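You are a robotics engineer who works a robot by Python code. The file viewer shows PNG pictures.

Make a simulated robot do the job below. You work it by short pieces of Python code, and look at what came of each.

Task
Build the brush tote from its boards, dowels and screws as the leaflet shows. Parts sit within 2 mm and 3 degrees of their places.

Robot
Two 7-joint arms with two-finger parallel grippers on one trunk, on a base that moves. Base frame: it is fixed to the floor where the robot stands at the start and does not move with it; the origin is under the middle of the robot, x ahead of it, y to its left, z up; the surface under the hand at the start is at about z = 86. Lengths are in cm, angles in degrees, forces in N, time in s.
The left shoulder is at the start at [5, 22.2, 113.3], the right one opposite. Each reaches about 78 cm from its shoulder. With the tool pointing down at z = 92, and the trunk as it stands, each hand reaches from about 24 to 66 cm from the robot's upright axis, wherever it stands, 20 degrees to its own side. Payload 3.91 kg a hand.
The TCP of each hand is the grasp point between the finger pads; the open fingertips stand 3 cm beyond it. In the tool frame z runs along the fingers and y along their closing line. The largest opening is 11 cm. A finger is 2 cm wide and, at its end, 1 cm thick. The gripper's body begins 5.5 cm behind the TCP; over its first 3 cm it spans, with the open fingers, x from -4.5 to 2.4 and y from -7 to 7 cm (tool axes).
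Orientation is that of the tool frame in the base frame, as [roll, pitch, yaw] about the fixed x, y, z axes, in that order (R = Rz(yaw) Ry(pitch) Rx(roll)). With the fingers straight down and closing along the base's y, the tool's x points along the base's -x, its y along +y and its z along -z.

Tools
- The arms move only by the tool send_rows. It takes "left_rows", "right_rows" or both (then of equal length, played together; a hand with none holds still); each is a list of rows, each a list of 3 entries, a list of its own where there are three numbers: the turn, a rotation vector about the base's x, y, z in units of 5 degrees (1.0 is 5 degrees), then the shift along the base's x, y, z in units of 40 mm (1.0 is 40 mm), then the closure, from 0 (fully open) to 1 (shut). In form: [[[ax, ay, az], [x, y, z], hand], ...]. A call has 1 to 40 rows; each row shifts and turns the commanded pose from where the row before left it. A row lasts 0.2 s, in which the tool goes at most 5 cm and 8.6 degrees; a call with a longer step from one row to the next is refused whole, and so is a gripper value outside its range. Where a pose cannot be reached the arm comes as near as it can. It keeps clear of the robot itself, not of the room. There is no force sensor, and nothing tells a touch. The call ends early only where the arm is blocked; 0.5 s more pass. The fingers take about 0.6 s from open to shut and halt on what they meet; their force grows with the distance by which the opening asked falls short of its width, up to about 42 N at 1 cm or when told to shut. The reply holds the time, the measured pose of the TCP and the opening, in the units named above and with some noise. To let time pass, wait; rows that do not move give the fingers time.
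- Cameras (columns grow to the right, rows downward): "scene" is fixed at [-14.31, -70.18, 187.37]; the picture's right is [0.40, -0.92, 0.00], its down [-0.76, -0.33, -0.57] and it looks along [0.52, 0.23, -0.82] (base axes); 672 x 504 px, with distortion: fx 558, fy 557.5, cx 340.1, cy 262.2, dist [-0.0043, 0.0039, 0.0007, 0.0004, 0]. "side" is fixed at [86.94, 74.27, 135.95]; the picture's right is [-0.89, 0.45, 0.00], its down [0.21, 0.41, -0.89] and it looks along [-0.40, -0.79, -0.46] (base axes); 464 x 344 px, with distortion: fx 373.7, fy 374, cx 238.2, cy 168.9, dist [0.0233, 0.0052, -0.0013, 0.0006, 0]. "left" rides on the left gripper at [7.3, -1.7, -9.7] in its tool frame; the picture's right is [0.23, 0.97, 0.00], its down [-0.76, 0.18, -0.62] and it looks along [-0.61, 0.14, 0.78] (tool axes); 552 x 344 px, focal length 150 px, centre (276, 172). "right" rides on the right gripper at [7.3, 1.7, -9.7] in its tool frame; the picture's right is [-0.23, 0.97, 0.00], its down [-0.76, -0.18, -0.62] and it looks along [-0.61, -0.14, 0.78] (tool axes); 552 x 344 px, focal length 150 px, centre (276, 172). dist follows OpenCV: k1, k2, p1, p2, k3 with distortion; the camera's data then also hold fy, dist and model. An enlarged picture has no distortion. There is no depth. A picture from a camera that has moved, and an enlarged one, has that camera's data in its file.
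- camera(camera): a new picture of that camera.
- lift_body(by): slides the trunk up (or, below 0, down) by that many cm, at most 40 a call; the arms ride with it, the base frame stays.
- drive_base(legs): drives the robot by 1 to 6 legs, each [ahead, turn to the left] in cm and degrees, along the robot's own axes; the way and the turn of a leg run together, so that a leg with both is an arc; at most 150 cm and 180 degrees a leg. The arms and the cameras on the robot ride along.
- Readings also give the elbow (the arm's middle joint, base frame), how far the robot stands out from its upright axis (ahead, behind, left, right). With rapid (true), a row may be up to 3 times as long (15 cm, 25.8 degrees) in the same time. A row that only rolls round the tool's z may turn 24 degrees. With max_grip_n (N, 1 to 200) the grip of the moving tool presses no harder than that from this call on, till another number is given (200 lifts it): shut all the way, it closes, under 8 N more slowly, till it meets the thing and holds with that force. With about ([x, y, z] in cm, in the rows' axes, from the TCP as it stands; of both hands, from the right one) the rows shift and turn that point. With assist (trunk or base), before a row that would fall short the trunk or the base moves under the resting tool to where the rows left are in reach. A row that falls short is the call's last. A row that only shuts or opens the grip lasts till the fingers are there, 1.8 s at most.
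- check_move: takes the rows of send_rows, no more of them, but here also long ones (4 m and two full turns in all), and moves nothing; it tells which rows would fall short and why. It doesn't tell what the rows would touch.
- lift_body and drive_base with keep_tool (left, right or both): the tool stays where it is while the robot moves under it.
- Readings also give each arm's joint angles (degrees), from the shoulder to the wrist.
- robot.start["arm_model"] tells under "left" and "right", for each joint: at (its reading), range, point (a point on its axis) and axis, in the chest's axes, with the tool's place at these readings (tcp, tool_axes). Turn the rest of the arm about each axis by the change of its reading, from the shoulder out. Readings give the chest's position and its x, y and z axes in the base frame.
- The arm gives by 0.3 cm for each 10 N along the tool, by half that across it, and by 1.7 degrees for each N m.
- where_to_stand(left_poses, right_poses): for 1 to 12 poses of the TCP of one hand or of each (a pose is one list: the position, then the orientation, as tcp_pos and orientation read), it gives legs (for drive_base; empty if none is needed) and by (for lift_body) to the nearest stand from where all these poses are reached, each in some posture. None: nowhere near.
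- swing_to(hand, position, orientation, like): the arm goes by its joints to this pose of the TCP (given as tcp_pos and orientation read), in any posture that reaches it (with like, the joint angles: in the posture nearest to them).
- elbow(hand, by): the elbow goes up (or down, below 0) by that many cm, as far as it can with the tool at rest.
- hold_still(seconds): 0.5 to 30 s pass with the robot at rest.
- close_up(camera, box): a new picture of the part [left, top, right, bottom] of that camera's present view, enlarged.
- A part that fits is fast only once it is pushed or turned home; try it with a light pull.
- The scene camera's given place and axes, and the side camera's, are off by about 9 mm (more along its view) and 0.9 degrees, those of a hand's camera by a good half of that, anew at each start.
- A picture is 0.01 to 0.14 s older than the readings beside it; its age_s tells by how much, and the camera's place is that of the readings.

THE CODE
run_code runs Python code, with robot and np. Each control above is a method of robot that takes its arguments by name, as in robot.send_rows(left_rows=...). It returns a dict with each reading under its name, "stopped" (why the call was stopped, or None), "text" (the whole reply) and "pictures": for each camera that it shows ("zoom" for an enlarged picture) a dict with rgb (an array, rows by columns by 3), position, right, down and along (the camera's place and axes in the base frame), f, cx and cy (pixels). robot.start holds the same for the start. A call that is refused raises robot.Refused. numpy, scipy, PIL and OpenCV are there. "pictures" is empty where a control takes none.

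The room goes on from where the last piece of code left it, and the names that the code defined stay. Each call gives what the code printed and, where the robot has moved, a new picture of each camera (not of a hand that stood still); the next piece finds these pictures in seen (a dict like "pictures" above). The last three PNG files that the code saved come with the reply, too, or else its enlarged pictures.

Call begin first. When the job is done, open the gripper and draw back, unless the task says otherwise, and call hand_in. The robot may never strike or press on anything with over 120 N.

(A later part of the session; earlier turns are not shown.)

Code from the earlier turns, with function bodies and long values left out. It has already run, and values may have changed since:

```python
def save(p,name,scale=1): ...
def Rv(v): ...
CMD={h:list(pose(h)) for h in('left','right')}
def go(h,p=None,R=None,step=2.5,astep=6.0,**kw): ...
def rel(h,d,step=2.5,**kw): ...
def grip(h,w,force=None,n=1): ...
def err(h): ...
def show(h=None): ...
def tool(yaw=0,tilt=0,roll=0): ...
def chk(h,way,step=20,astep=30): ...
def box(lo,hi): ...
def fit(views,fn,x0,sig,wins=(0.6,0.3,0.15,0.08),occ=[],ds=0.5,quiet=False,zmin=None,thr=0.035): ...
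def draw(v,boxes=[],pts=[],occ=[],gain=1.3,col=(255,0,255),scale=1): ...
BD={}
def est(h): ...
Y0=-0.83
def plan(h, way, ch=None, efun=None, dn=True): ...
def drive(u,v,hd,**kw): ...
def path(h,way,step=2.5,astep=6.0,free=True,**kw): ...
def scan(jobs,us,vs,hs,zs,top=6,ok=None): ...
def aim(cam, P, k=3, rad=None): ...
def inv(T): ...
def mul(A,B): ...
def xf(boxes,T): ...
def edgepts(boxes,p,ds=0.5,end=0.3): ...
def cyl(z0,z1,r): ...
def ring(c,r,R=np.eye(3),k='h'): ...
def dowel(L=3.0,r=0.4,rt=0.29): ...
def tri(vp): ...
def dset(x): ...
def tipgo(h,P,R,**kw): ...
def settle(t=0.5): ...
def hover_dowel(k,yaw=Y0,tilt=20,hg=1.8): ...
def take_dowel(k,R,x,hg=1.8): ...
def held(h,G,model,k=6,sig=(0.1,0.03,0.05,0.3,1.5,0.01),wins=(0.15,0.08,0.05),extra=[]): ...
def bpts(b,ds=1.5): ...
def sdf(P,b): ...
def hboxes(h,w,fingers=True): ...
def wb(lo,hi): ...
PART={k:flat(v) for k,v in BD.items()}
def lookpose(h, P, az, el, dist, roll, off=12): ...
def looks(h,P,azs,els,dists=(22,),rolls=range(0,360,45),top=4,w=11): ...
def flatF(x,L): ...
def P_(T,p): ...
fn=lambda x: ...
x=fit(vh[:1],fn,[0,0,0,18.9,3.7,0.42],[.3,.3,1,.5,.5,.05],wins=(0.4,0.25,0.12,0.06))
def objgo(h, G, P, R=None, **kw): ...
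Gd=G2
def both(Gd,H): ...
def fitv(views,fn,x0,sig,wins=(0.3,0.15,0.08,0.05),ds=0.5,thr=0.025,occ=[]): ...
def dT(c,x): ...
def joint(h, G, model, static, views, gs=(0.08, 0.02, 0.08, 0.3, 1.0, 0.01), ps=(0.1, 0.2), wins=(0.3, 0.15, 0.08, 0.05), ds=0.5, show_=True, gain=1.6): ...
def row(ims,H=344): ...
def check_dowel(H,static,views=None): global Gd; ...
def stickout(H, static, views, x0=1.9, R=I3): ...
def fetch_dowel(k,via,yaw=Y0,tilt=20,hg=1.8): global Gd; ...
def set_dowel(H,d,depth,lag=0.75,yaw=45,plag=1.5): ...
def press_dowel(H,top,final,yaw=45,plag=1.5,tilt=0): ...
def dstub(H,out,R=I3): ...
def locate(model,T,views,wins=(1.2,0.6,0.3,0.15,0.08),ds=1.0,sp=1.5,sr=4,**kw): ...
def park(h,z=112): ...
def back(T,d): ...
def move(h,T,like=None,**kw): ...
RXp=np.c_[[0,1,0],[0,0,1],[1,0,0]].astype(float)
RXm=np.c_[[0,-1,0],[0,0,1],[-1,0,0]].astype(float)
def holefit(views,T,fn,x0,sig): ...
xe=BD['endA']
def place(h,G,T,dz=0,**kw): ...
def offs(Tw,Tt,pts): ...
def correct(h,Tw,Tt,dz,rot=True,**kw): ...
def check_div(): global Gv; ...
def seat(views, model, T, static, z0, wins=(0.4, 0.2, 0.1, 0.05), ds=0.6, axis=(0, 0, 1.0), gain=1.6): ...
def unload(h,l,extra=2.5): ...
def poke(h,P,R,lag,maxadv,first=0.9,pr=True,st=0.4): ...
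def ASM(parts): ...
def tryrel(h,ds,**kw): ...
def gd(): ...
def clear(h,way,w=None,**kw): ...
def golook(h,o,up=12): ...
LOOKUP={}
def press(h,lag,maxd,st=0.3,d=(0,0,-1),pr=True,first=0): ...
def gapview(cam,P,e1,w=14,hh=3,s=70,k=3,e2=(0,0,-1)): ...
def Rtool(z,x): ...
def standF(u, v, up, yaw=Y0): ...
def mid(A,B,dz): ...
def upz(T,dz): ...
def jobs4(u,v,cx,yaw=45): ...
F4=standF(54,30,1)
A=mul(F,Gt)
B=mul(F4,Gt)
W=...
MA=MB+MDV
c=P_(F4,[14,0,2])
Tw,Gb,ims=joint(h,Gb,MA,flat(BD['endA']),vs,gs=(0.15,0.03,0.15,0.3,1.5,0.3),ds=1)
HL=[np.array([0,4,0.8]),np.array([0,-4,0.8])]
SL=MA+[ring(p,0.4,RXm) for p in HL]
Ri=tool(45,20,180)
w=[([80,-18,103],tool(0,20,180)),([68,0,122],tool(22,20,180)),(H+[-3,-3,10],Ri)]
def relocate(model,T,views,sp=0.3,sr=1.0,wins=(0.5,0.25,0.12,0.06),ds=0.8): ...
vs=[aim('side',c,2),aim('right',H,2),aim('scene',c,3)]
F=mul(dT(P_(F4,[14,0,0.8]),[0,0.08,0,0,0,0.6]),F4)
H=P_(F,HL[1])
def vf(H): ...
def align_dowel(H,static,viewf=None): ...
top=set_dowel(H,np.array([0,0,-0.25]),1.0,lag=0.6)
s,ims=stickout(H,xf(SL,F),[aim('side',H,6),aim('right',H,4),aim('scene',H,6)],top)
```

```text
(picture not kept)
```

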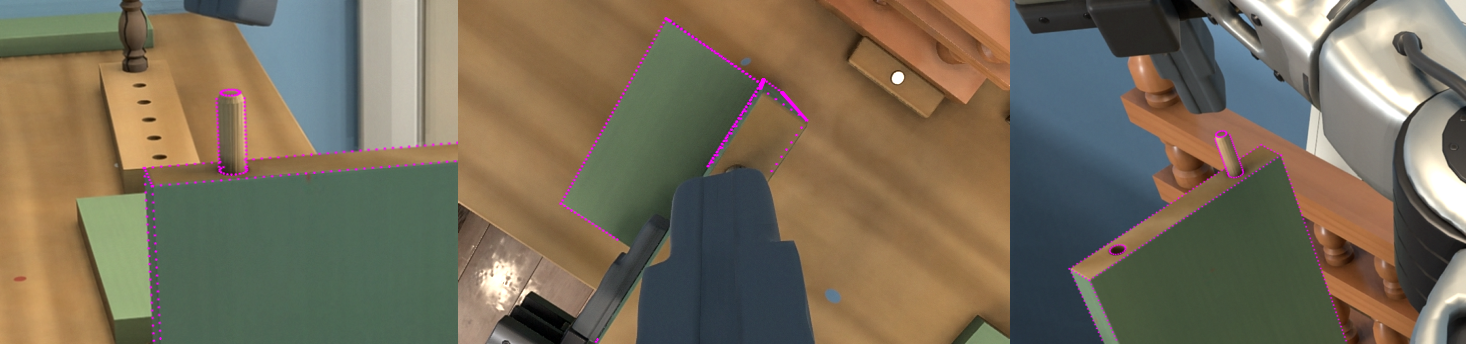

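```python
rel('right',[0,0,3]);dv=np.array([-3.,-7,0])
print(plan('left',[CMD['left'],(CMD['left'][0]+dv,CMD['left'][1])]),plan('right',[(H+dv+[0,0,7],tool(45,0,180))]))
rel('left',[0,0,0.7],free=False);rel('left',dv,step=1.5,free=False);rel('left',[0,0,-0.7],step=0.3,free=False);show('left')
F=(F[0]+dv,F[1]);c=P_(F,[14,0,2]);H=P_(F,HL[1])
tipgo('right',H+[0,0,6],tool(45,0,180))
F=relocate(SL+dstub(HL[1],2.33,RXm),F,[aim('side',c,2),aim('scene',c,3),aim('right',H,2)]);H=P_(F,HL[1]);PART['base']=xf(MA,F)
def press_dowel(H,top,final,yaw=45,plag=1.5,tilt=0):
    h='right';Rp=tool(yaw,tilt,180)
    tipgo(h,H+[0,0,top+2],Rp);tipgo(h,H+[0,0,top+0.4],Rp,step=1)
    log=press(h,plag,top+0.4-final+plag+0.5,st=0.4);print(' top now about %.2f'%(top+0.4-log[-1][0]),'left',np.round(np.r_[err('left')],2))
    unload(h,log[-1][1],3.0)
press_dowel(H,s,1.1,plag=2.45)
F=relocate(SL,F,[aim('side',c,2),aim('scene',c,3),aim('right',H,2)]);H=P_(F,HL[1])
s,ims=stickout(H,xf(SL,F),[aim('side',H,6),aim('right',H,4),aim('scene',H,6)],1.2);save(row(ims),'a.png')
```

```text
(33.3, array([ 65.,  23., -93.,  82., -72., -20., -38.]), array([  3.,  35., 110.])) (20.9, array([ 124.,   14., -124.,   54.,  -50.,   92.,   34.]), array([ 48.,  -5., 138.]))
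left [ 46.09  23.16 101.9 ] err [-0.09  0.09  0.01] [ 0.  -0.1  0.4] w 1.59 q [ 12  -4 -27  98  51 -29 135]
 fit [-0.022 -0.017  0.058 -0.231 -0.224 -0.171] n 455 med 0.03 sd [0.01 0.01 0.01 0.05 0.05 0.1 ]
 (adv,lag) 0.36,0.04 0.44,0.36 0.45,0.75 0.69,0.91 0.88,1.12 0.96,1.44 1.15,1.65 1.48,1.72 1.50,2.10 1.70,2.30 1.82,2.43 1.77,2.60
 top now about 0.96 left [-0.03  0.02  0.12  0.14 -0.19  0.36]
 fit [ 0.017  0.045 -0.02   0.01   0.128  0.265] n 343 med 0.022 sd [0.01 0.01 0.01 0.06 0.05 0.09]
 stands out 0.97 lean [-0.6  1.7] n 255 med 0.010
at 737 s; pictures: scene, right, left, side, t.png, a.png
```

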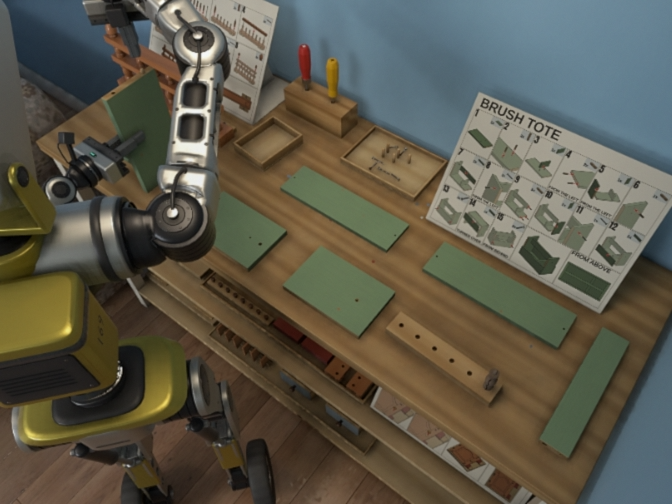

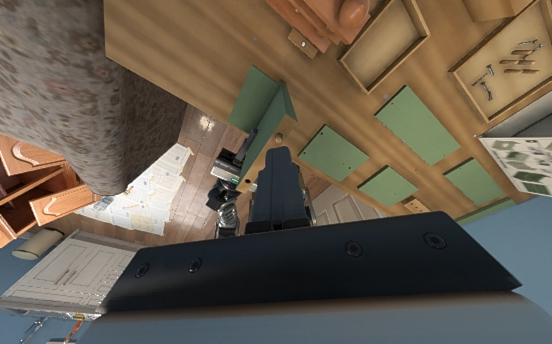

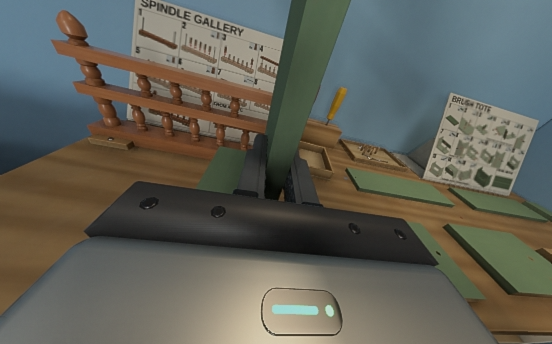

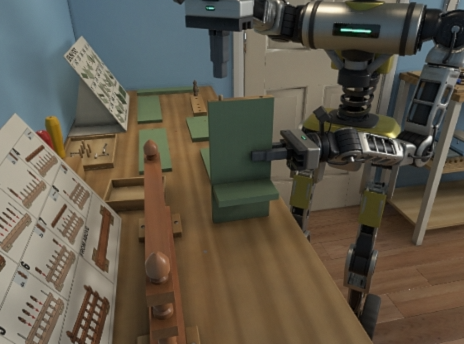

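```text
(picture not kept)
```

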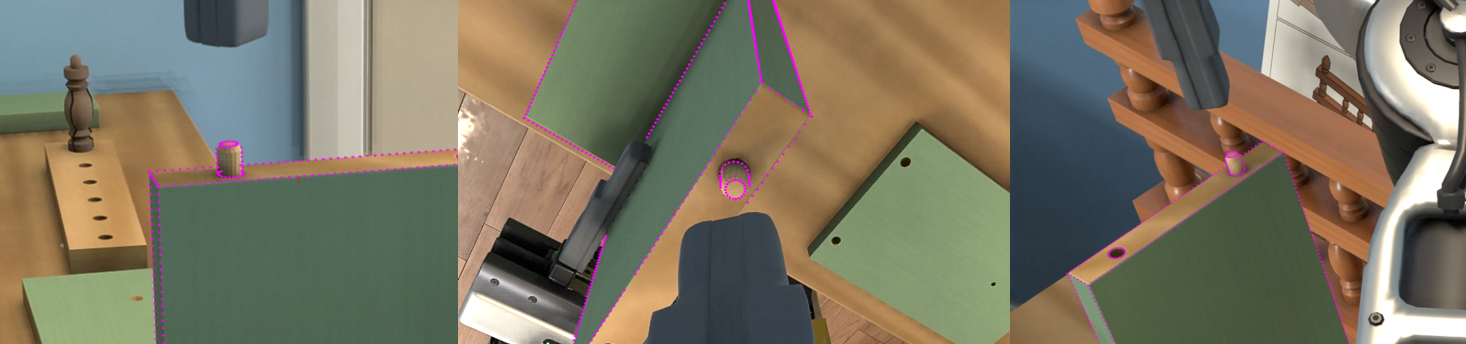

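```python
SL1=SL+dstub(HL[1],0.97,RXm)
fetch_dowel(3,[([58,10,123],tool(30,15,180)),([68,-5,121],tool(20,20,180)),([78,-20,106],tool(5,20,180))])
H=P_(F,HL[0])
w=[([80,-18,103],tool(0,20,180)),([66,-2,122],tool(22,20,180)),(H+[-2,-3,10],Ri)];print(clear('right',[CMD['right']]+w,lim=3))
path('right',w)
d,ims=align_dowel(H,xf(SL1,F),vf(H));save(row([ims[0],ims[1],ims[3]]),'a.png')
```

```text
fit [-0.066 -0.056 -0.001] n 209 med 0.009 sd [0.01 0.01 0.03]
 fit [-0.065 -0.057 -0.001] n 58 med 0.003 sd [0.02 0.01 0.01]
dowel top in tool [ 0.503 -0.039  1.941]
w 0.61
 fit [ 0.006 -0.003 -0.001  0.013  0.424  0.   ] n 23 med 0.004 sd [0.05 0.02 0.05 0.28 0.93 0.01]
3.9150102582384143
 joint n 397 med 0.006 hand [-0.11  0.04  0.02  0.04 -0.07  0.25] grasp [ 0.03 -0.01 -0.09  0.01 -0.25  0.  ]
 tip-hole [-0.234 -0.01   0.653] lean [-0.1 -0.3]
 joint n 371 med 0.008 hand [-0.05 -0.02 -0.03  0.09 -0.1   0.5 ] grasp [ 0.   -0.   -0.03  0.05 -0.2   0.  ]
 tip-hole [-0.043 -0.012  0.212] lean [ 0.1 -0.2]
at 758 s; pictures: scene, right, side, t.png, a.png
```

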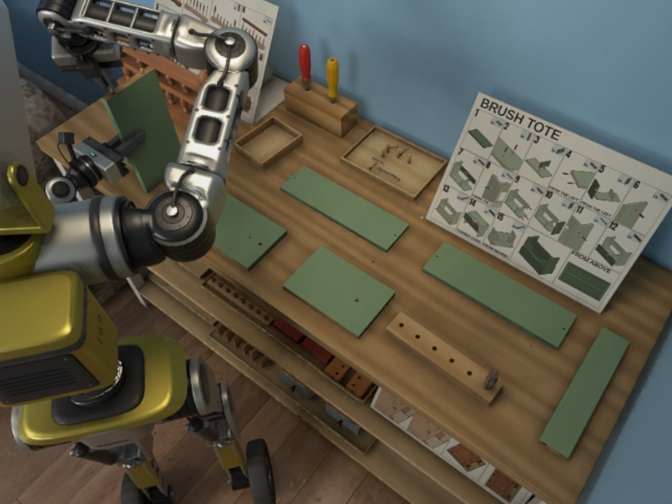

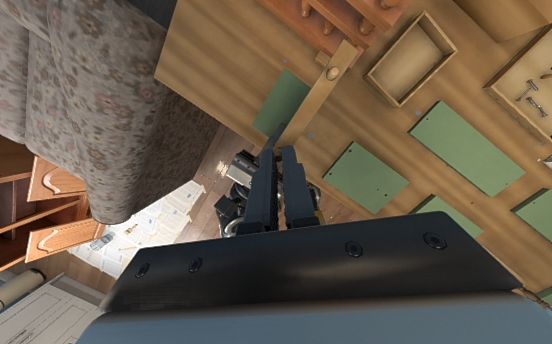

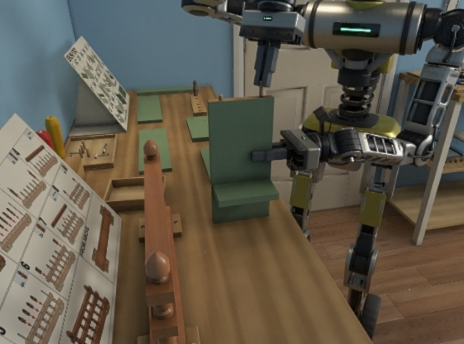

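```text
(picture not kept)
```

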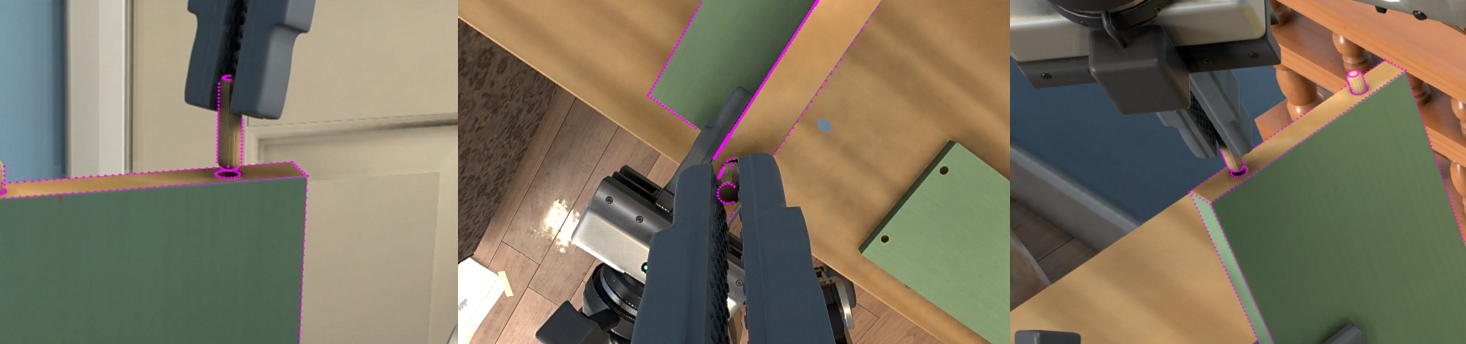

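```python
top=set_dowel(H,d,1.0,lag=0.6)
def sv(H): return [aim('side',H,6),aim('right',H,4),aim('scene',H,6)]
s,ims=stickout(H,xf(SL1,F),sv(H),top);assert 2.0<s<2.7
press_dowel(H,s,1.0,plag=2.45)
F=relocate(SL1,F,[aim('side',c,2),aim('scene',c,3),aim('right',H,2)]);H=P_(F,HL[0])
s,ims=stickout(H,xf(SL1,F),sv(H),1.0);save(row(ims),'a.png')
```

```text
(adv,lag) 0.31,-0.01 0.60,-0.00 0.63,0.27 0.80,0.40 0.84,0.66
 stands out 2.34 lean [-0.8  0.3] n 301 med 0.007
 (adv,lag) 0.35,0.05 0.53,0.27 0.59,0.61 0.75,0.85 0.72,1.28 1.08,1.32 1.10,1.70 1.31,1.89 1.58,2.02 1.57,2.43 1.71,2.41 1.69,2.57
 top now about 1.05 left [-0.2   0.02  0.12  0.11 -0.69  0.46]
 fit [-0.009 -0.053  0.005 -0.143  0.14  -0.109] n 327 med 0.022 sd [0.01 0.01 0.01 0.05 0.05 0.1 ]
 stands out 1.04 lean [ 0.6 -0.3] n 224 med 0.009
at 776 s; pictures: scene, right, side, t.png, a.png
```

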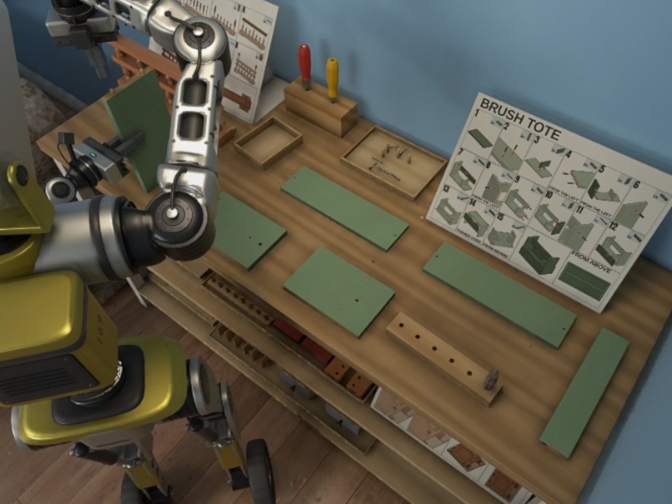

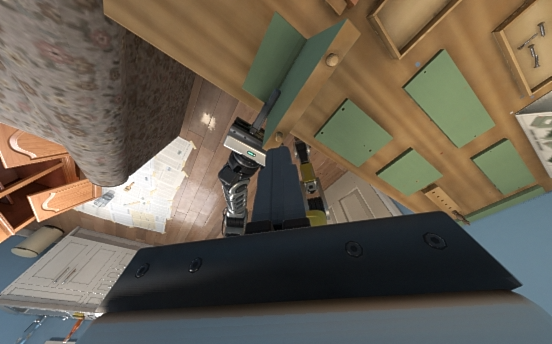

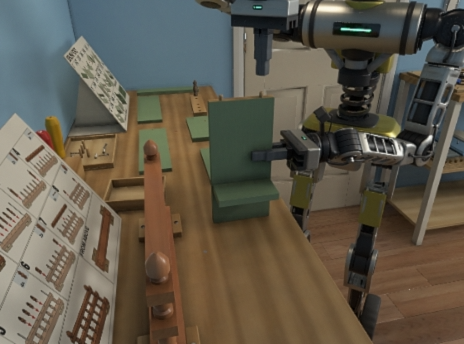

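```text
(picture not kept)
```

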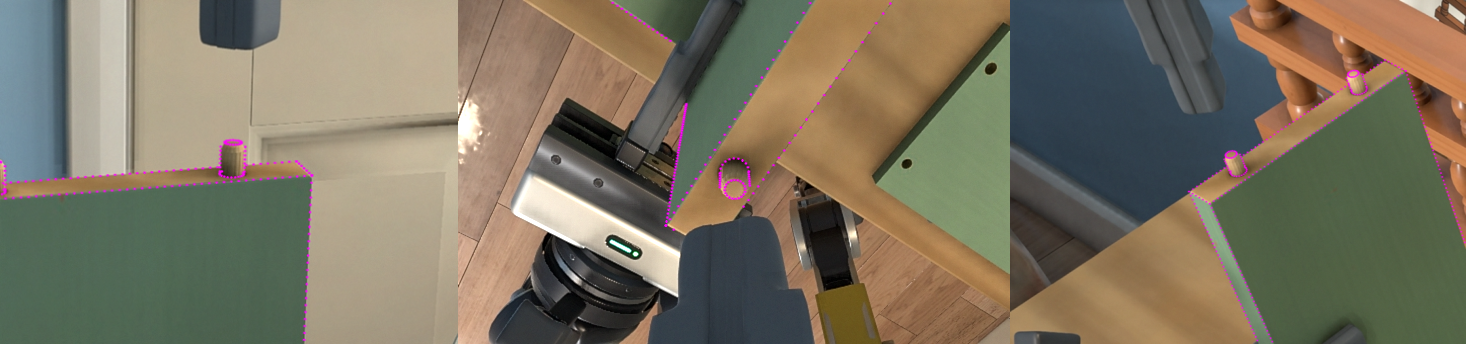

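```python
path('right',[([52,2,123],tool(30,10,180)),([56,-16,116],tool(30,10,180)),([48,-10,102],tool(45,15,180))])
xe=BD['endA'];F5=standF(*(np.array(xe[:2])+(Rv([0,0,xe[2]])@[0,9.2,0])[:2]),-1,xe[2])
ME1=[box([-1.6,-6.5,0],[0,6.5,20])]
vs=[aim('right',P_(F5,[0,0,10]),1.5)]
fn=lambda x:xf(ME1+[ring([0,4,x[3]],0.4,RXp),ring([0,-4,x[3]],0.4,RXp),ring([0,0,x[4]],0.4,RXp),ring([0,0,x[5]],x[6],RXp)],mul(dT(P_(F5,[0,0,10]),[x[0],x[1],0,0,0,x[2]]),F5))
x=fit(vs,fn,[0,0,0,0.8,17.8,14.8,0.22],[.3,.3,1,.2,.5,.5,.05],wins=(0.5,0.25,0.12,0.06));save(draw(vs[0],fn(x)),'a.png',1.5)
B=mul(F5,inv(Gb));A=(CMD['left'][0],CMD['left'][1])
W=[(np.array([45,23,108]),A[1]),(np.array([45,23,108]),tool(Y0,90,-90)),(np.array([45,20,106]),B[1]),upz(B,5),B]
print(plan('left',[A]+W),chk('left',W))
```

```text
Traceback (most recent call last):
  File "code90", line 2, in <module>
    path('right',[([52,2,123],tool(30,10,180)),([56,-16,116],tool(30,10,180)),([48,-10,102],tool(45,15,180))])
    ~~~~^^^^^^^^^^^^^^^^^^^^^^^^^^^^^^^^^^^^^^^^^^^^^^^^^^^^^^^^^^^^^^^^^^^^^^^^^^^^^^^^^^^^^^^^^^^^^^^^^^^^^^
  File "code26", line 81, in path
    r=_path(h,way,step,astep,**kw)
  File "code22", line 6, in path
    if 'every row' not in t: raise RuntimeError(t)
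                             ^^^^^^^^^^^^^^^^^^^^^
RuntimeError: right hand would fall short: row 7 (row 7: joint 4 at its end (1 is at the shoulder); short by 7.6 cm and 7.0 degrees; the last pose is in reach with the trunk moved by -15.0 cm; with assist the robot looks for a place from which the rows are in reach)
at 776 s; pictures: scene, side
```

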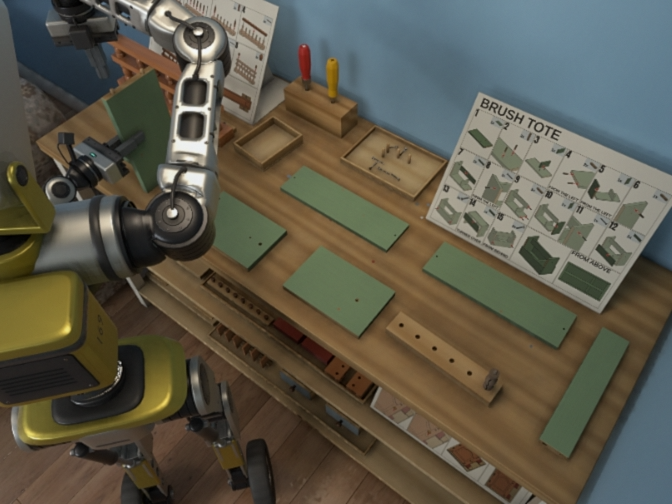

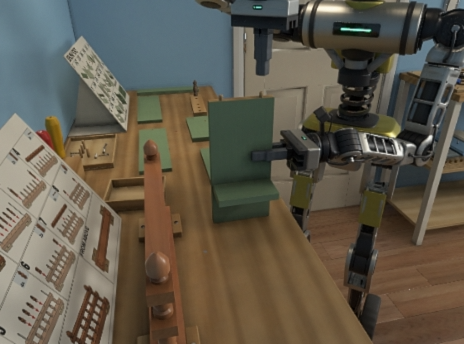

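```python
path('right',[([54,4,123],tool(30,10,180)),([62,-14,116],tool(20,10,150))])
xe=BD['endA'];F5=standF(*(np.array(xe[:2])+(Rv([0,0,xe[2]])@[0,9.2,0])[:2]),-1,xe[2])
ME1=[box([-1.6,-6.5,0],[0,6.5,20])]
B=mul(F5,inv(Gb));A=(CMD['left'][0],CMD['left'][1])
W=[(np.array([44,14,108]),A[1]),(np.array([44,14,108]),tool(Y0,90,-90)),(np.array([44,14,106]),B[1]),upz(B,5),B]
J=P_(F5,[0.5,0,0.8]);Tl_=lookpose('right',J,-95,25,26,0);Tp=(P_(F5,[31,0,0.8]),tool(0,0,180))
o=scan([('left',W),('right',[Tl_]),('right',[upz(Tp,3),Tp])],[-12,-5,2],[-25,-15,-5],[15,30,45],[115,122])
print(chk('left',[upz(A,5)]+W))
```

```text
19.4 (2, -25, 45, 122) [(26.7, [84, 29, -109, 94, 129, 30, 138]), (23.2, [89, 71, -111, 121, -130, 21, -147]), (19.4, [121, 11, -116, 52, -55, 96, 80])]
17.4 (-5, -15, 45, 122) [(17.4, [85, 9, -110, 86, 146, 38, 126]), (30.4, [-31, 99, 3, 114, -44, 13, 123]), (21.9, [129, 28, -125, 66, -54, 93, 73])]
17.3 (2, -15, 30, 122) [(17.3, [85, 40, -114, 118, 146, 55, 118]), (25.9, [11, 18, 2, 118, -123, 87, 145]), (19.0, [121, 10, -106, 61, -59, 96, 79])]
15.3 (2, -15, 45, 122) [(17.8, [90, 18, -118, 104, 146, 48, 127]), (15.3, [-18, 104, -16, 129, -144, 3, -136]), (24.5, [134, 30, -123, 82, -53, 89, 86])]
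14.8 (-5, -15, 30, 122) [(14.8, [85, 30, -111, 102, 149, 48, 120]), (41.9, [24, 38, -14, 102, 74, -69, -34]), (18.9, [121, 1, -126, 37, -45, 96, 59])]
14.1 (-5, -25, 45, 122) [(27.7, [80, 17, -102, 75, 125, 22, 142]), (37.6, [16, 30, 1, 106, 60, -74, -28]), (14.1, [116, 2, -130, 22, -46, 101, 60])]
left hand would fall short: row 2 (row 2: the arm would meet the robot's body; short by 2.3 cm and 0.0 degrees; another posture of the arm reaches the last pose; with assist the robot looks for a place from which the rows are in reach)
at 781 s; pictures: scene, right, left, side
```

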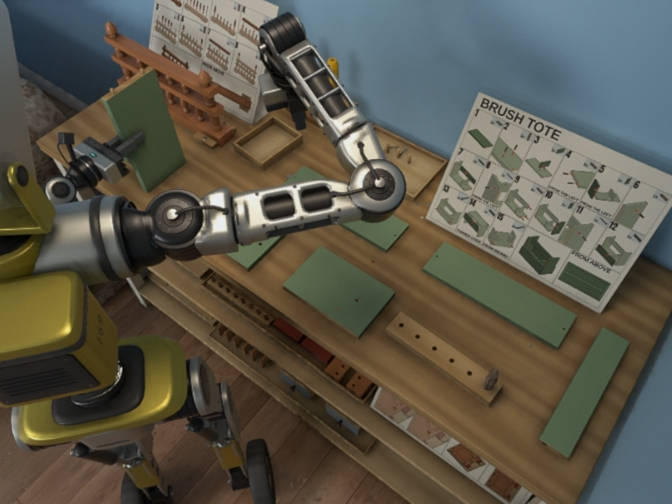

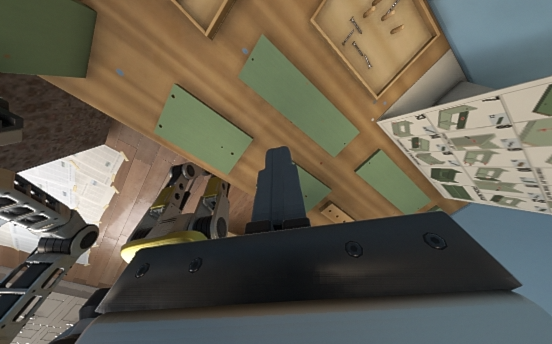

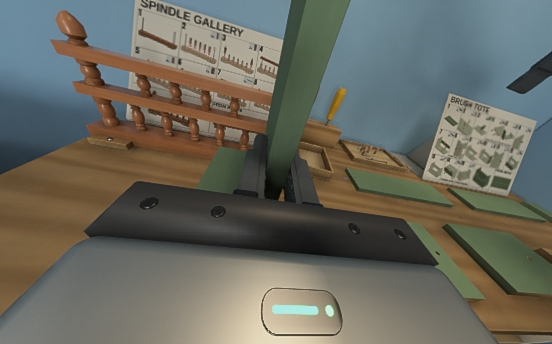

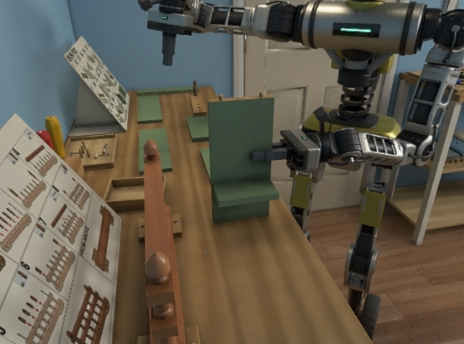

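```python
rel('left',[0,0,6],step=1.5,free=False);del PART['base']
drive(2,-22,46);show()
A=(CMD['left'][0],CMD['left'][1])
W=[(np.array([43,12,108]),tool(Y0,90,-180)),(np.array([43,12,108]),tool(Y0,90,-90)),(np.array([43,10,106]),B[1]),upz(B,5),B]
print(chk('left',W));print(clear('left',[A]+W[:4],load=xf(MA,Gb),lim=3))
```

```text
base [  1.7 -21.9  45.8] [[0, 18.194308186560164], [-14.083236419919915, 0], [0, -21.39430818656018]]
left [ 42.6    8.22 107.77] err [0. 0. 0.] [0. 0. 0.] w 1.59 q [ 16  -6 -27 104  39 -37 150]
right [ 55.94 -29.79 115.95] err [0. 0. 0.] [0. 0. 0.] w 0.02 q [112  94 -85 117 -87 109  22]
every row is in reach
4.177664415750888
at 786 s; pictures: scene, right, left, side
```

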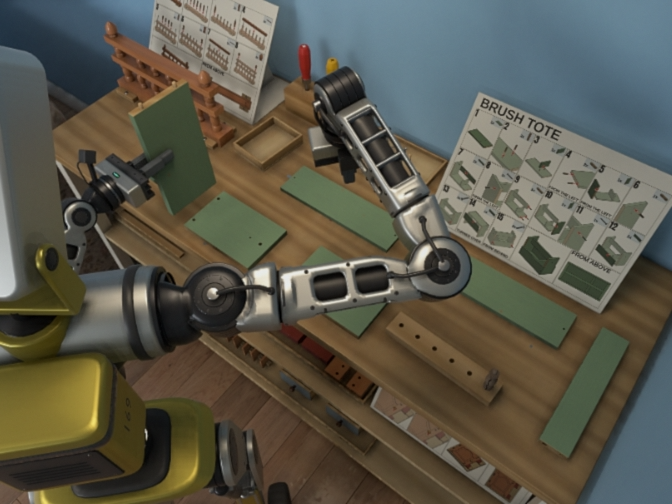

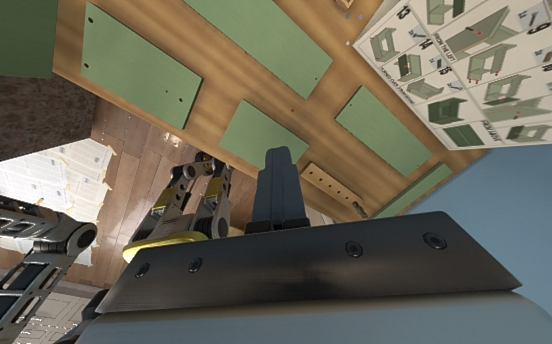

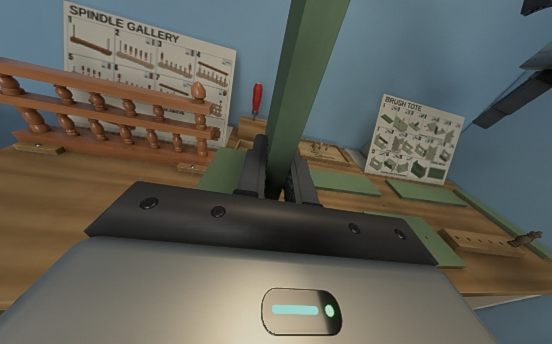

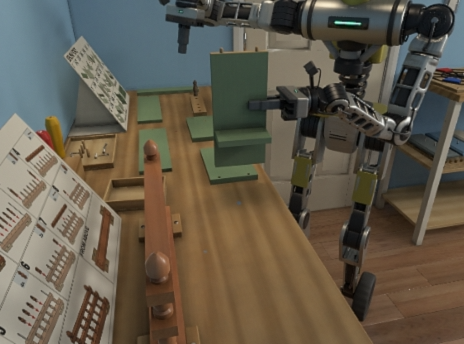

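```python
path('left',W[:4],step=2,astep=4,free=False);show('left')
MA2=MA+dstub(HL[0],1.04,RXm)+dstub(HL[1],0.97,RXm)
PART['base']=xf(MA,mul(est('left'),Gb))
grip('right',11)
o=looks('right',J,[-110,-90,-70,-50],[22,30],dists=(26,),top=5)
golook('right',o[0]);show('right')
vs=[aim('right',P_(F5,[0,0,9]),1.3),aim('scene',P_(F5,[0,0,9]),5),aim('side',P_(F5,[0,0,9]),4)]
for v in vs: v.occ=v.occ+PART['base']
fn=lambda x:xf(ME1+[ring([0,4,x[3]],0.4,RXp),ring([0,-4,x[3]],0.4,RXp),ring([0,0,x[4]],0.4,RXp),ring([0,0,x[5]],x[6],RXp)],mul(dT(P_(F5,[0,0,10]),[x[0],x[1],0,0,0,x[2]]),F5))
for v in vs: x=fit([v],fn,[0,0,0,0.8,17.8,14.8,0.22],[.3,.3,1,.2,.5,.5,.05],wins=(0.5,0.25,0.12,0.06))
save(row([draw(v,fn(x)) for v in vs]),'a.png')
```

```text
left [ 43.5    5.96 104.59] err [-0.19 -0.16 -0.04] [-0.1  0.3  0.3] w 1.59 q [ 42  18 -69 101 -22 -25  66]
((-50, 22, 26, 0), 47.4, np.float64(5.8), array([ 80.,  55., -99.,  64., -28.,  68.,  83.]))
((-70, 22, 26, 0), 48.6, np.float64(7.0), array([ 32.,  65., -40.,  95., -64.,  51., 118.]))
((-50, 22, 26, 315), 60.3, np.float64(4.5), array([ 64.,  67., -82.,  84., -34.,  54.,  41.]))
((-70, 30, 26, 0), 46.1, np.float64(4.5), array([ 79.,  70., -92.,  98., -57.,  43., 124.]))
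((-70, 22, 26, 315), 33.1, np.float64(4.5), array([  1.,  58.,  -8., 111., -83.,  48.,  84.]))
right [57.71 -3.09 99.01] err [-0.21  0.01  0.01] [ 0.  -0.   0.2] w 10.96 q [ 80  54 -99  64 -28  68  83]
 fit [ 0.016 -0.212  0.112  0.862 17.8   14.75   0.216] n 118 med 0.026 sd [0.02 0.03 0.2  0.05 0.5  0.07 0.05]
 fit [-0.012  0.019 -0.004  0.876 17.684 14.831  0.166] n 138 med 0.014 sd [0.01 0.01 0.09 0.04 0.06 0.03 0.02]
 fit [ 0.008 -0.031  0.043  0.9   17.8   14.8    0.22 ] n 156 med 0.008 sd [0.01 0.02 0.08 0.04 0.5  0.5  0.05]
at 803 s; pictures: scene, right, left, side, t.png, a.png
```

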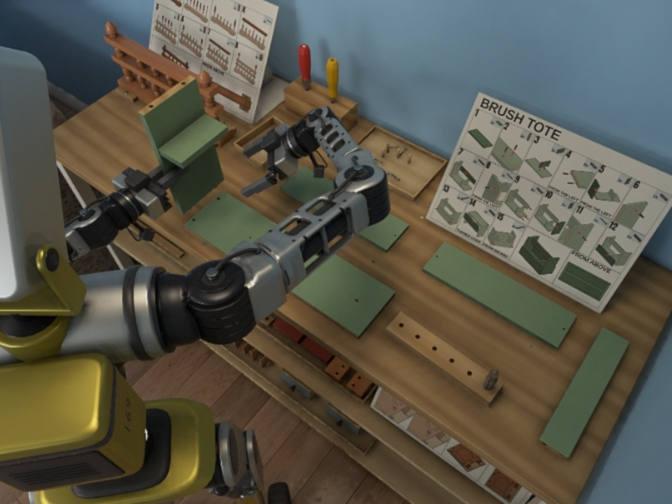

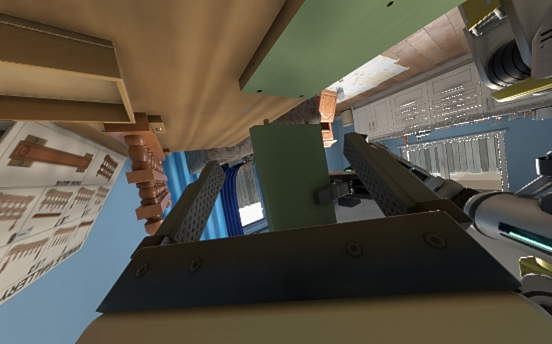

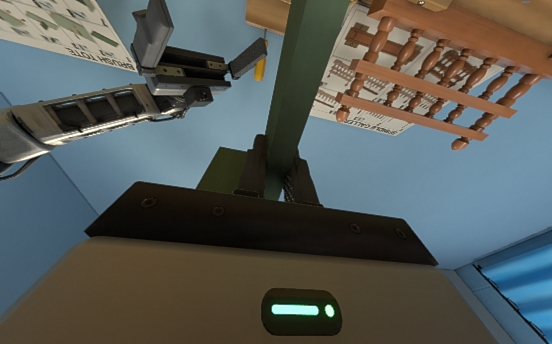

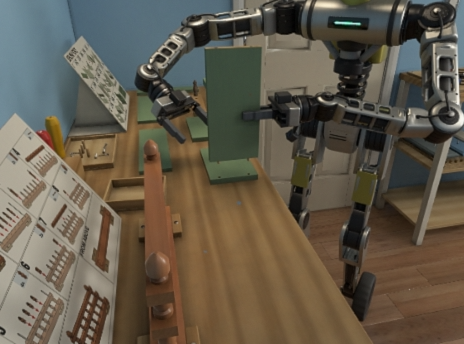

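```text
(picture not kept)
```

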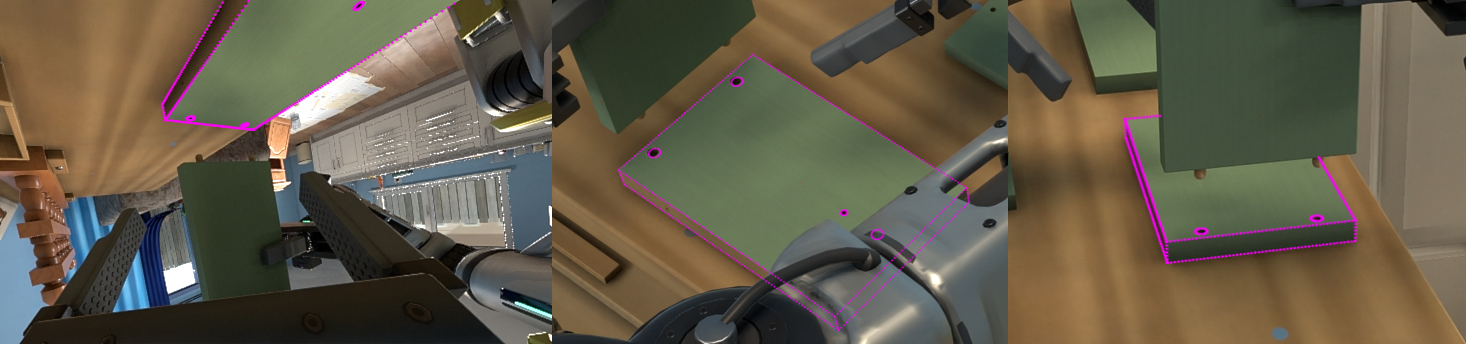

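```python
HL=[np.array([0,4,0.9]),np.array([0,-4,0.9])];HRt=[np.array([28,4,0.9]),np.array([28,-4,0.9])]
MA2=MA+dstub(HL[0],1.04,RXm)+dstub(HL[1],0.97,RXm)
SE1=ME1+[ring(p,0.4,RXp) for p in HL]+[ring([0,0,17.8],0.4,RXp),ring([0,0,14.8],0.22,RXp)]
def check5():
    global Gb
    vs=[aim('right',J+[0,0,2],3),aim('side',J+[0,0,2],5),aim('scene',J+[0,0,3],6),aim('side',J+[0,0,14],2.3)]
    Tw,Gb,ims=joint('left',Gb,MA2,xf(SE1,F5),vs,gs=(0.03,0.01,0.03,0.05,0.3,0.05),ps=(0.15,0.3),ds=0.6)
    offs(Tw,F5,[HL[0]-[1,0,0],HL[1]-[1,0,0]]);return Tw,ims
place('left',Gb,F5,2.0,step=1,free=False);Tw,ims=check5()
correct('left',Tw,F5,1.4,step=0.5);Tw,ims=check5();save(row(ims[:3]),'a.png')
```

```text
joint n 744 med 0.014 hand [ 0.01 -0.07 -0.03  0.07 -0.17  0.2 ] grasp [ 0.   -0.    0.   -0.01 -0.17  0.  ]
  off [-0.117 -0.168  1.817]  off [-0.117 -0.137  1.841]  rot [ 0.01 -0.17  0.22]
 joint n 738 med 0.013 hand [ 0.01  0.    0.04  0.08 -0.17  0.21] grasp [-0.    0.    0.   -0.01 -0.14  0.  ]
  off [-0.008  0.017  1.439]  off [-0.007  0.049  1.458]  rot [-0.04 -0.13  0.24]
at 804 s; pictures: scene, left, side, t.png, a.png
```

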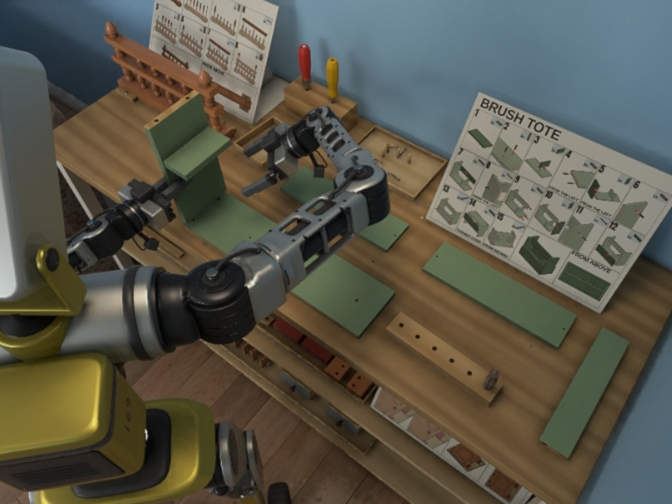

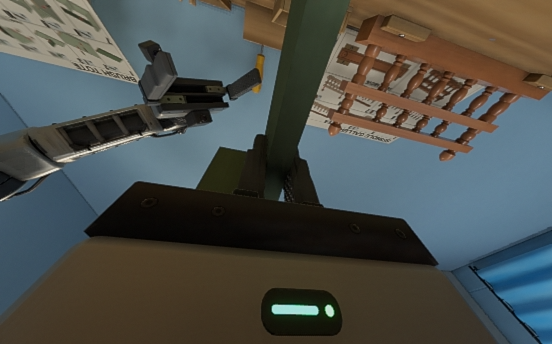

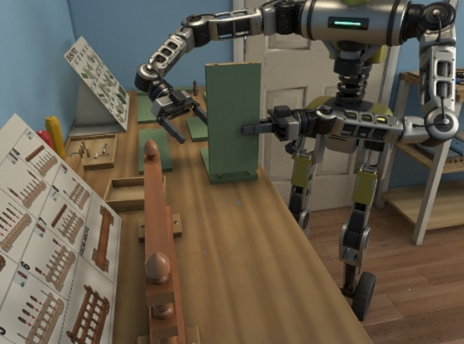

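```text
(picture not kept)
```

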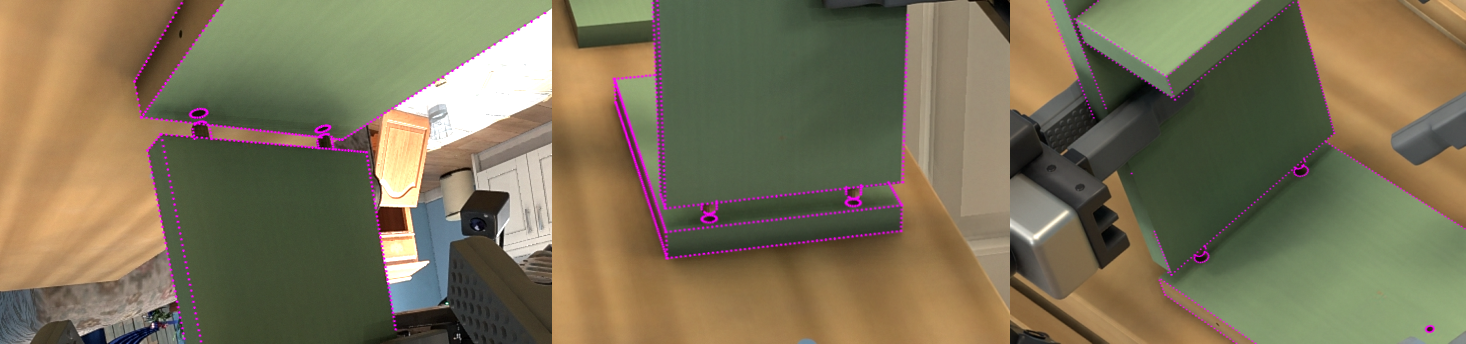

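```python
correct('left',Tw,F5,1.0,step=0.25)
log=press('left',0.25,0.8,st=0.2);show('left')
Tw,ims=check5();save(row(ims[:3]),'a.png')
```

```text
(adv,lag) 0.18,0.02 0.31,0.09 0.44,0.16 0.47,0.32
left [ 43.73   6.06 100.17] err [-0.16 -0.21  0.18] [ 0.1 -0.1  0.1] w 1.59 q [ 36  16 -65  95 -31 -18  69]
 joint n 582 med 0.016 hand [-0.06 -0.03  0.16  0.17 -0.12  0.01] grasp [-0.01 -0.   -0.   -0.   -0.12  0.01]
  off [0.004 0.026 0.617]  off [ 0.003 -0.027  0.663]  rot [ 0.24 -0.34 -0.38]
at 807 s; pictures: scene, left, side, t.png, a.png
```

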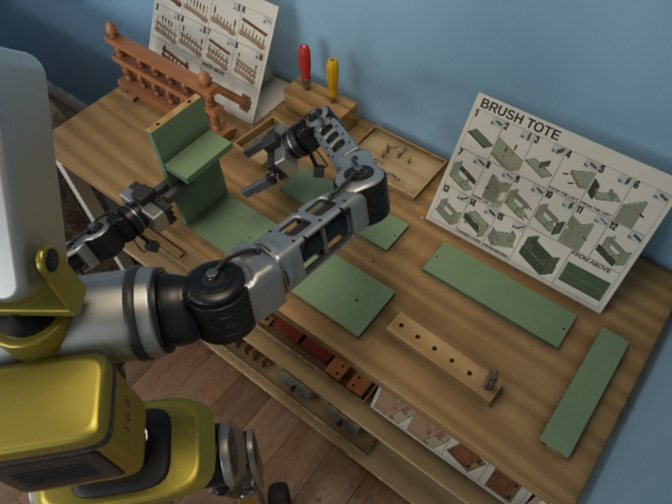

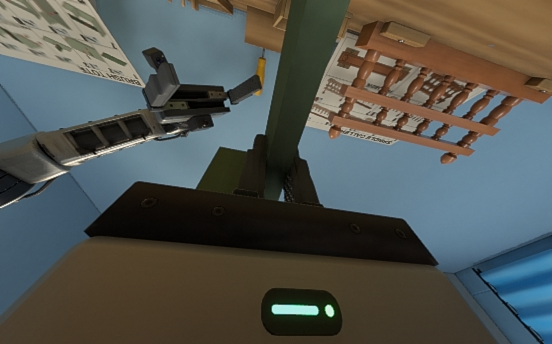

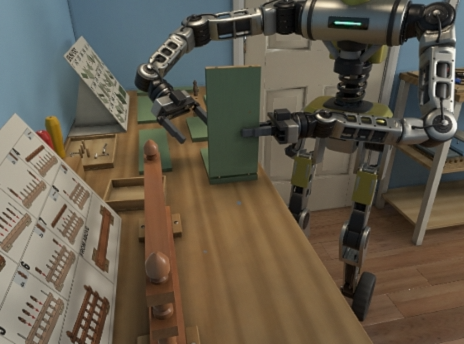

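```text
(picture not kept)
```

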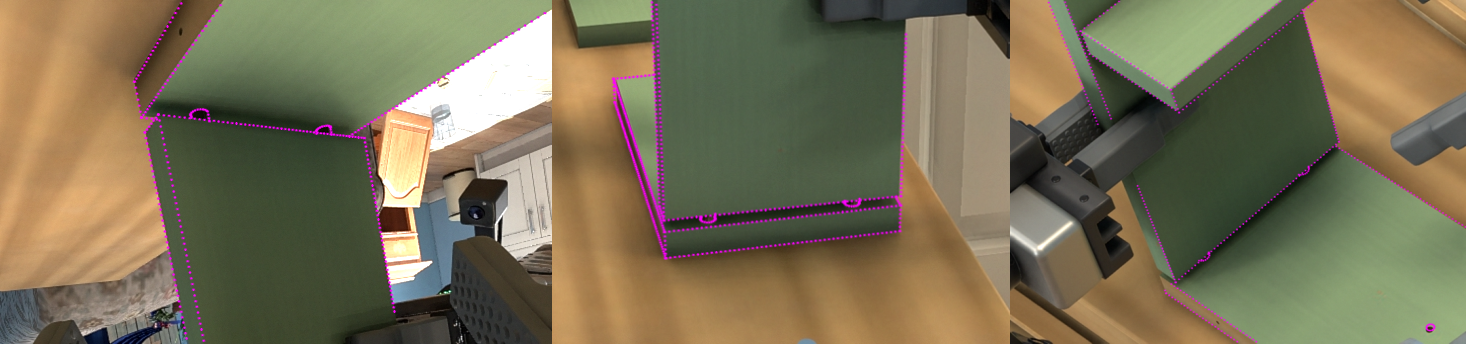

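```python
PART['base']=xf(MA,Tw);h='right'
go(h,*LOOKUP[h]);grip(h,0)
Rp=tool(Y0+45,0,180);top=P_(Tw,[28,0,0.9])
w=[([60,-14,118],tool(45,10,150)),([54,-4,124],Rp),(top+[0,0,6],Rp)]
print(chk(h,w),plan(h,w),clear(h,[CMD[h]]+w,lim=3))
```

```text
near right {'base': 3.0}
every row is in reach (19.1, array([ 131.,   63., -117.,   94.,  -76.,   90.,   -1.]), array([ 48., -43., 132.])) 2.991665019618619
at 810 s; pictures: scene, right, left, side
```

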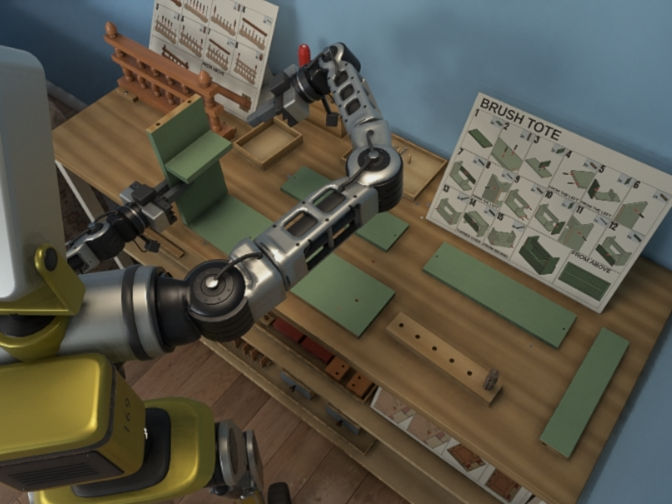

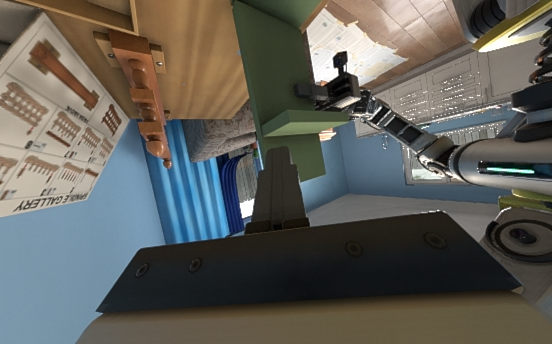

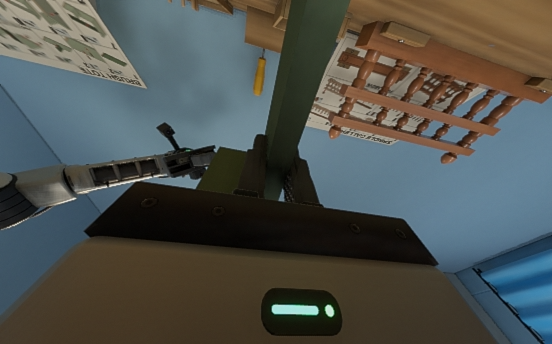

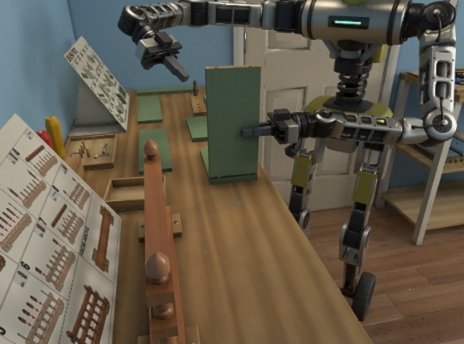

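```python
path(h,w);show()
c=P_(F5,[14,0,2])
def seat5(z0):
    Tw,ims=seat([aim('side',J+[0,0,2],5),aim('side',c,2.3),aim('scene',J+[0,0,3],6),aim('right',c,1.5)],MA,F5,xf(ME1,F5),z0,wins=(0.3,0.15,0.08,0.05));return Tw,ims
Tw,ims=seat5(0.64);top=P_(Tw,[28,0,0.9])
tipgo(h,top+[0,0,0.3],Rp,step=1);log=press(h,0.3,1.0)
grip('left',2.2);rel('left',[0,0,0.3],free=False)
e0=log[-1][1]
def pressabs(h,lag,maxd,st=0.4,d=(0,0,-1)):
    d=np.array(d,float);tot=0;log=[];l=-err(h)[0]@d;l0=l
    while tot<maxd-1e-6 and l<lag:
        s=min(st,maxd-tot,max(lag+0.1-l,0.1));rel(h,d*s,step=0.4,free=False,tol=4.5,check=False);tot+=s;l=-err(h)[0]@d;log.append((tot-l+l0,l))
    print(' (adv,lag)',' '.join('%.2f,%.2f'%a for a in log));return log
log=pressabs(h,2.45,3.2);show()
unload(h,log[-1][1],1.5)
Tw,ims=seat5(0.1);save(row([ims[0],ims[1],ims[2]]),'a.png')
```

```text
left [ 43.77   6.08 100.19] err [-0.12 -0.19  0.2 ] [ 0.1 -0.2 -0. ] w 1.59 q [ 35  16 -65  95 -31 -17  69]
right [ 48.31   5.98 122.29] err [-0.09  0.15  0.03] [ 0.1 -0.  -0.3] w 0.0 q [117  22 -99  64 -68 102  44]
 seat [0.01 0.06 0.62] [ 0.4 -0.4 -0.2] n 621 med 0.016
 (adv,lag) 0.16,0.14 0.28,0.28 0.30,0.38
 (adv,lag) 0.05,0.66 0.16,0.95 0.29,1.22 0.44,1.47 0.43,1.88 0.44,2.27 0.44,2.55
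left [ 43.68   6.03 100.27] err [-0.21 -0.24 -0.02] [-0.1  0.  -0. ] w 2.18 q [ 36  16 -65  95 -30 -18  69]
right [ 48.29   5.85 118.71] err [-0.12  0.04  2.55] [ 1.3 -0.5 -0.2] w 0.0 q [ 114   25 -100   70  -70   96   46]
 seat [-0.01 -0.16  0.04] [ 0.1 -0.3 -0.1] n 594 med 0.013
at 828 s; pictures: scene, right, left, side, t.png, a.png
```

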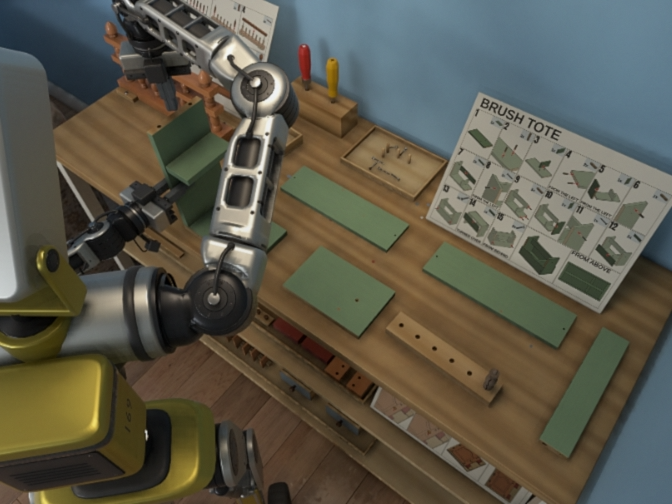

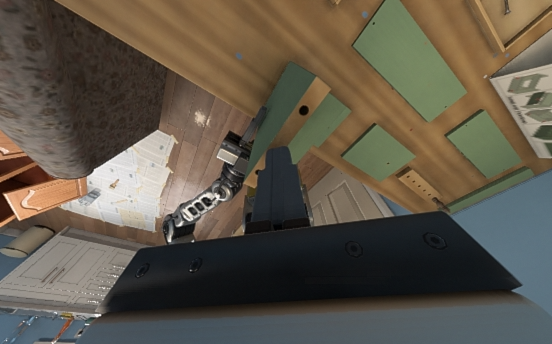

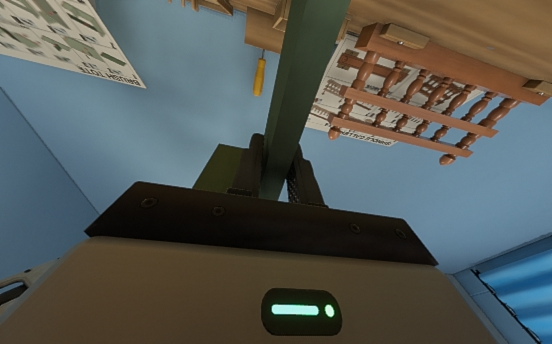

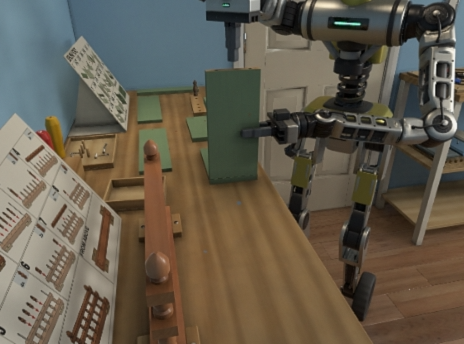

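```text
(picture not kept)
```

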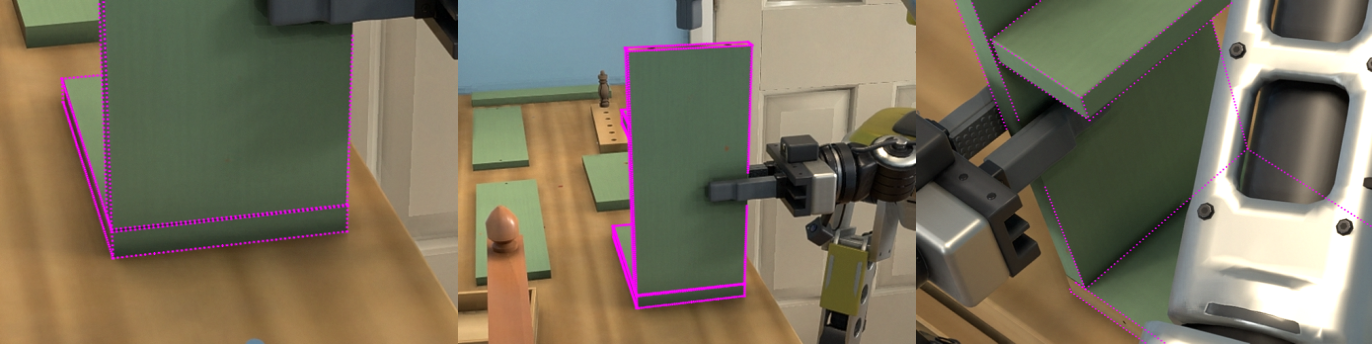

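```python
grip('left',6);go('left',*back(CMD['left'],7),step=1.5);grip('left',11)
tryrel('left',[[0,1,-4.5]],step=1.5);show('left')
Pn=P_(F5,[0,6.5,2]);im1=gapview('left',Pn,F5[1]@[0,0,1],7,5,90,4)
vs=[aim('left',Pn,1.3),aim('side',c,2.3),aim('scene',c,3)]
F=relocate(MA+ME1,F5,vs)
Tw,ims=seat(vs,MA,F,xf(ME1,F),0,wins=(0.2,0.1,0.05));save(row([im1,ims[0]],450),'a.png')
```

```text
left [36.69  7.36 95.87] err [-0.11 -0.04  0.08] [-0.1  0.  -0.1] w 10.99 q [ 20  24 -57 102 -38 -10  68]
 fit [ 0.02  -0.026  0.054 -0.021 -0.265 -0.651] n 394 med 0.033 sd [0.01 0.01 0.01 0.07 0.05 0.09]
 seat [-0.04 -0.04  0.15] [ 0.1 -0.1 -0.1] n 540 med 0.010
at 832 s; pictures: scene, left, side, t.png, a.png
```

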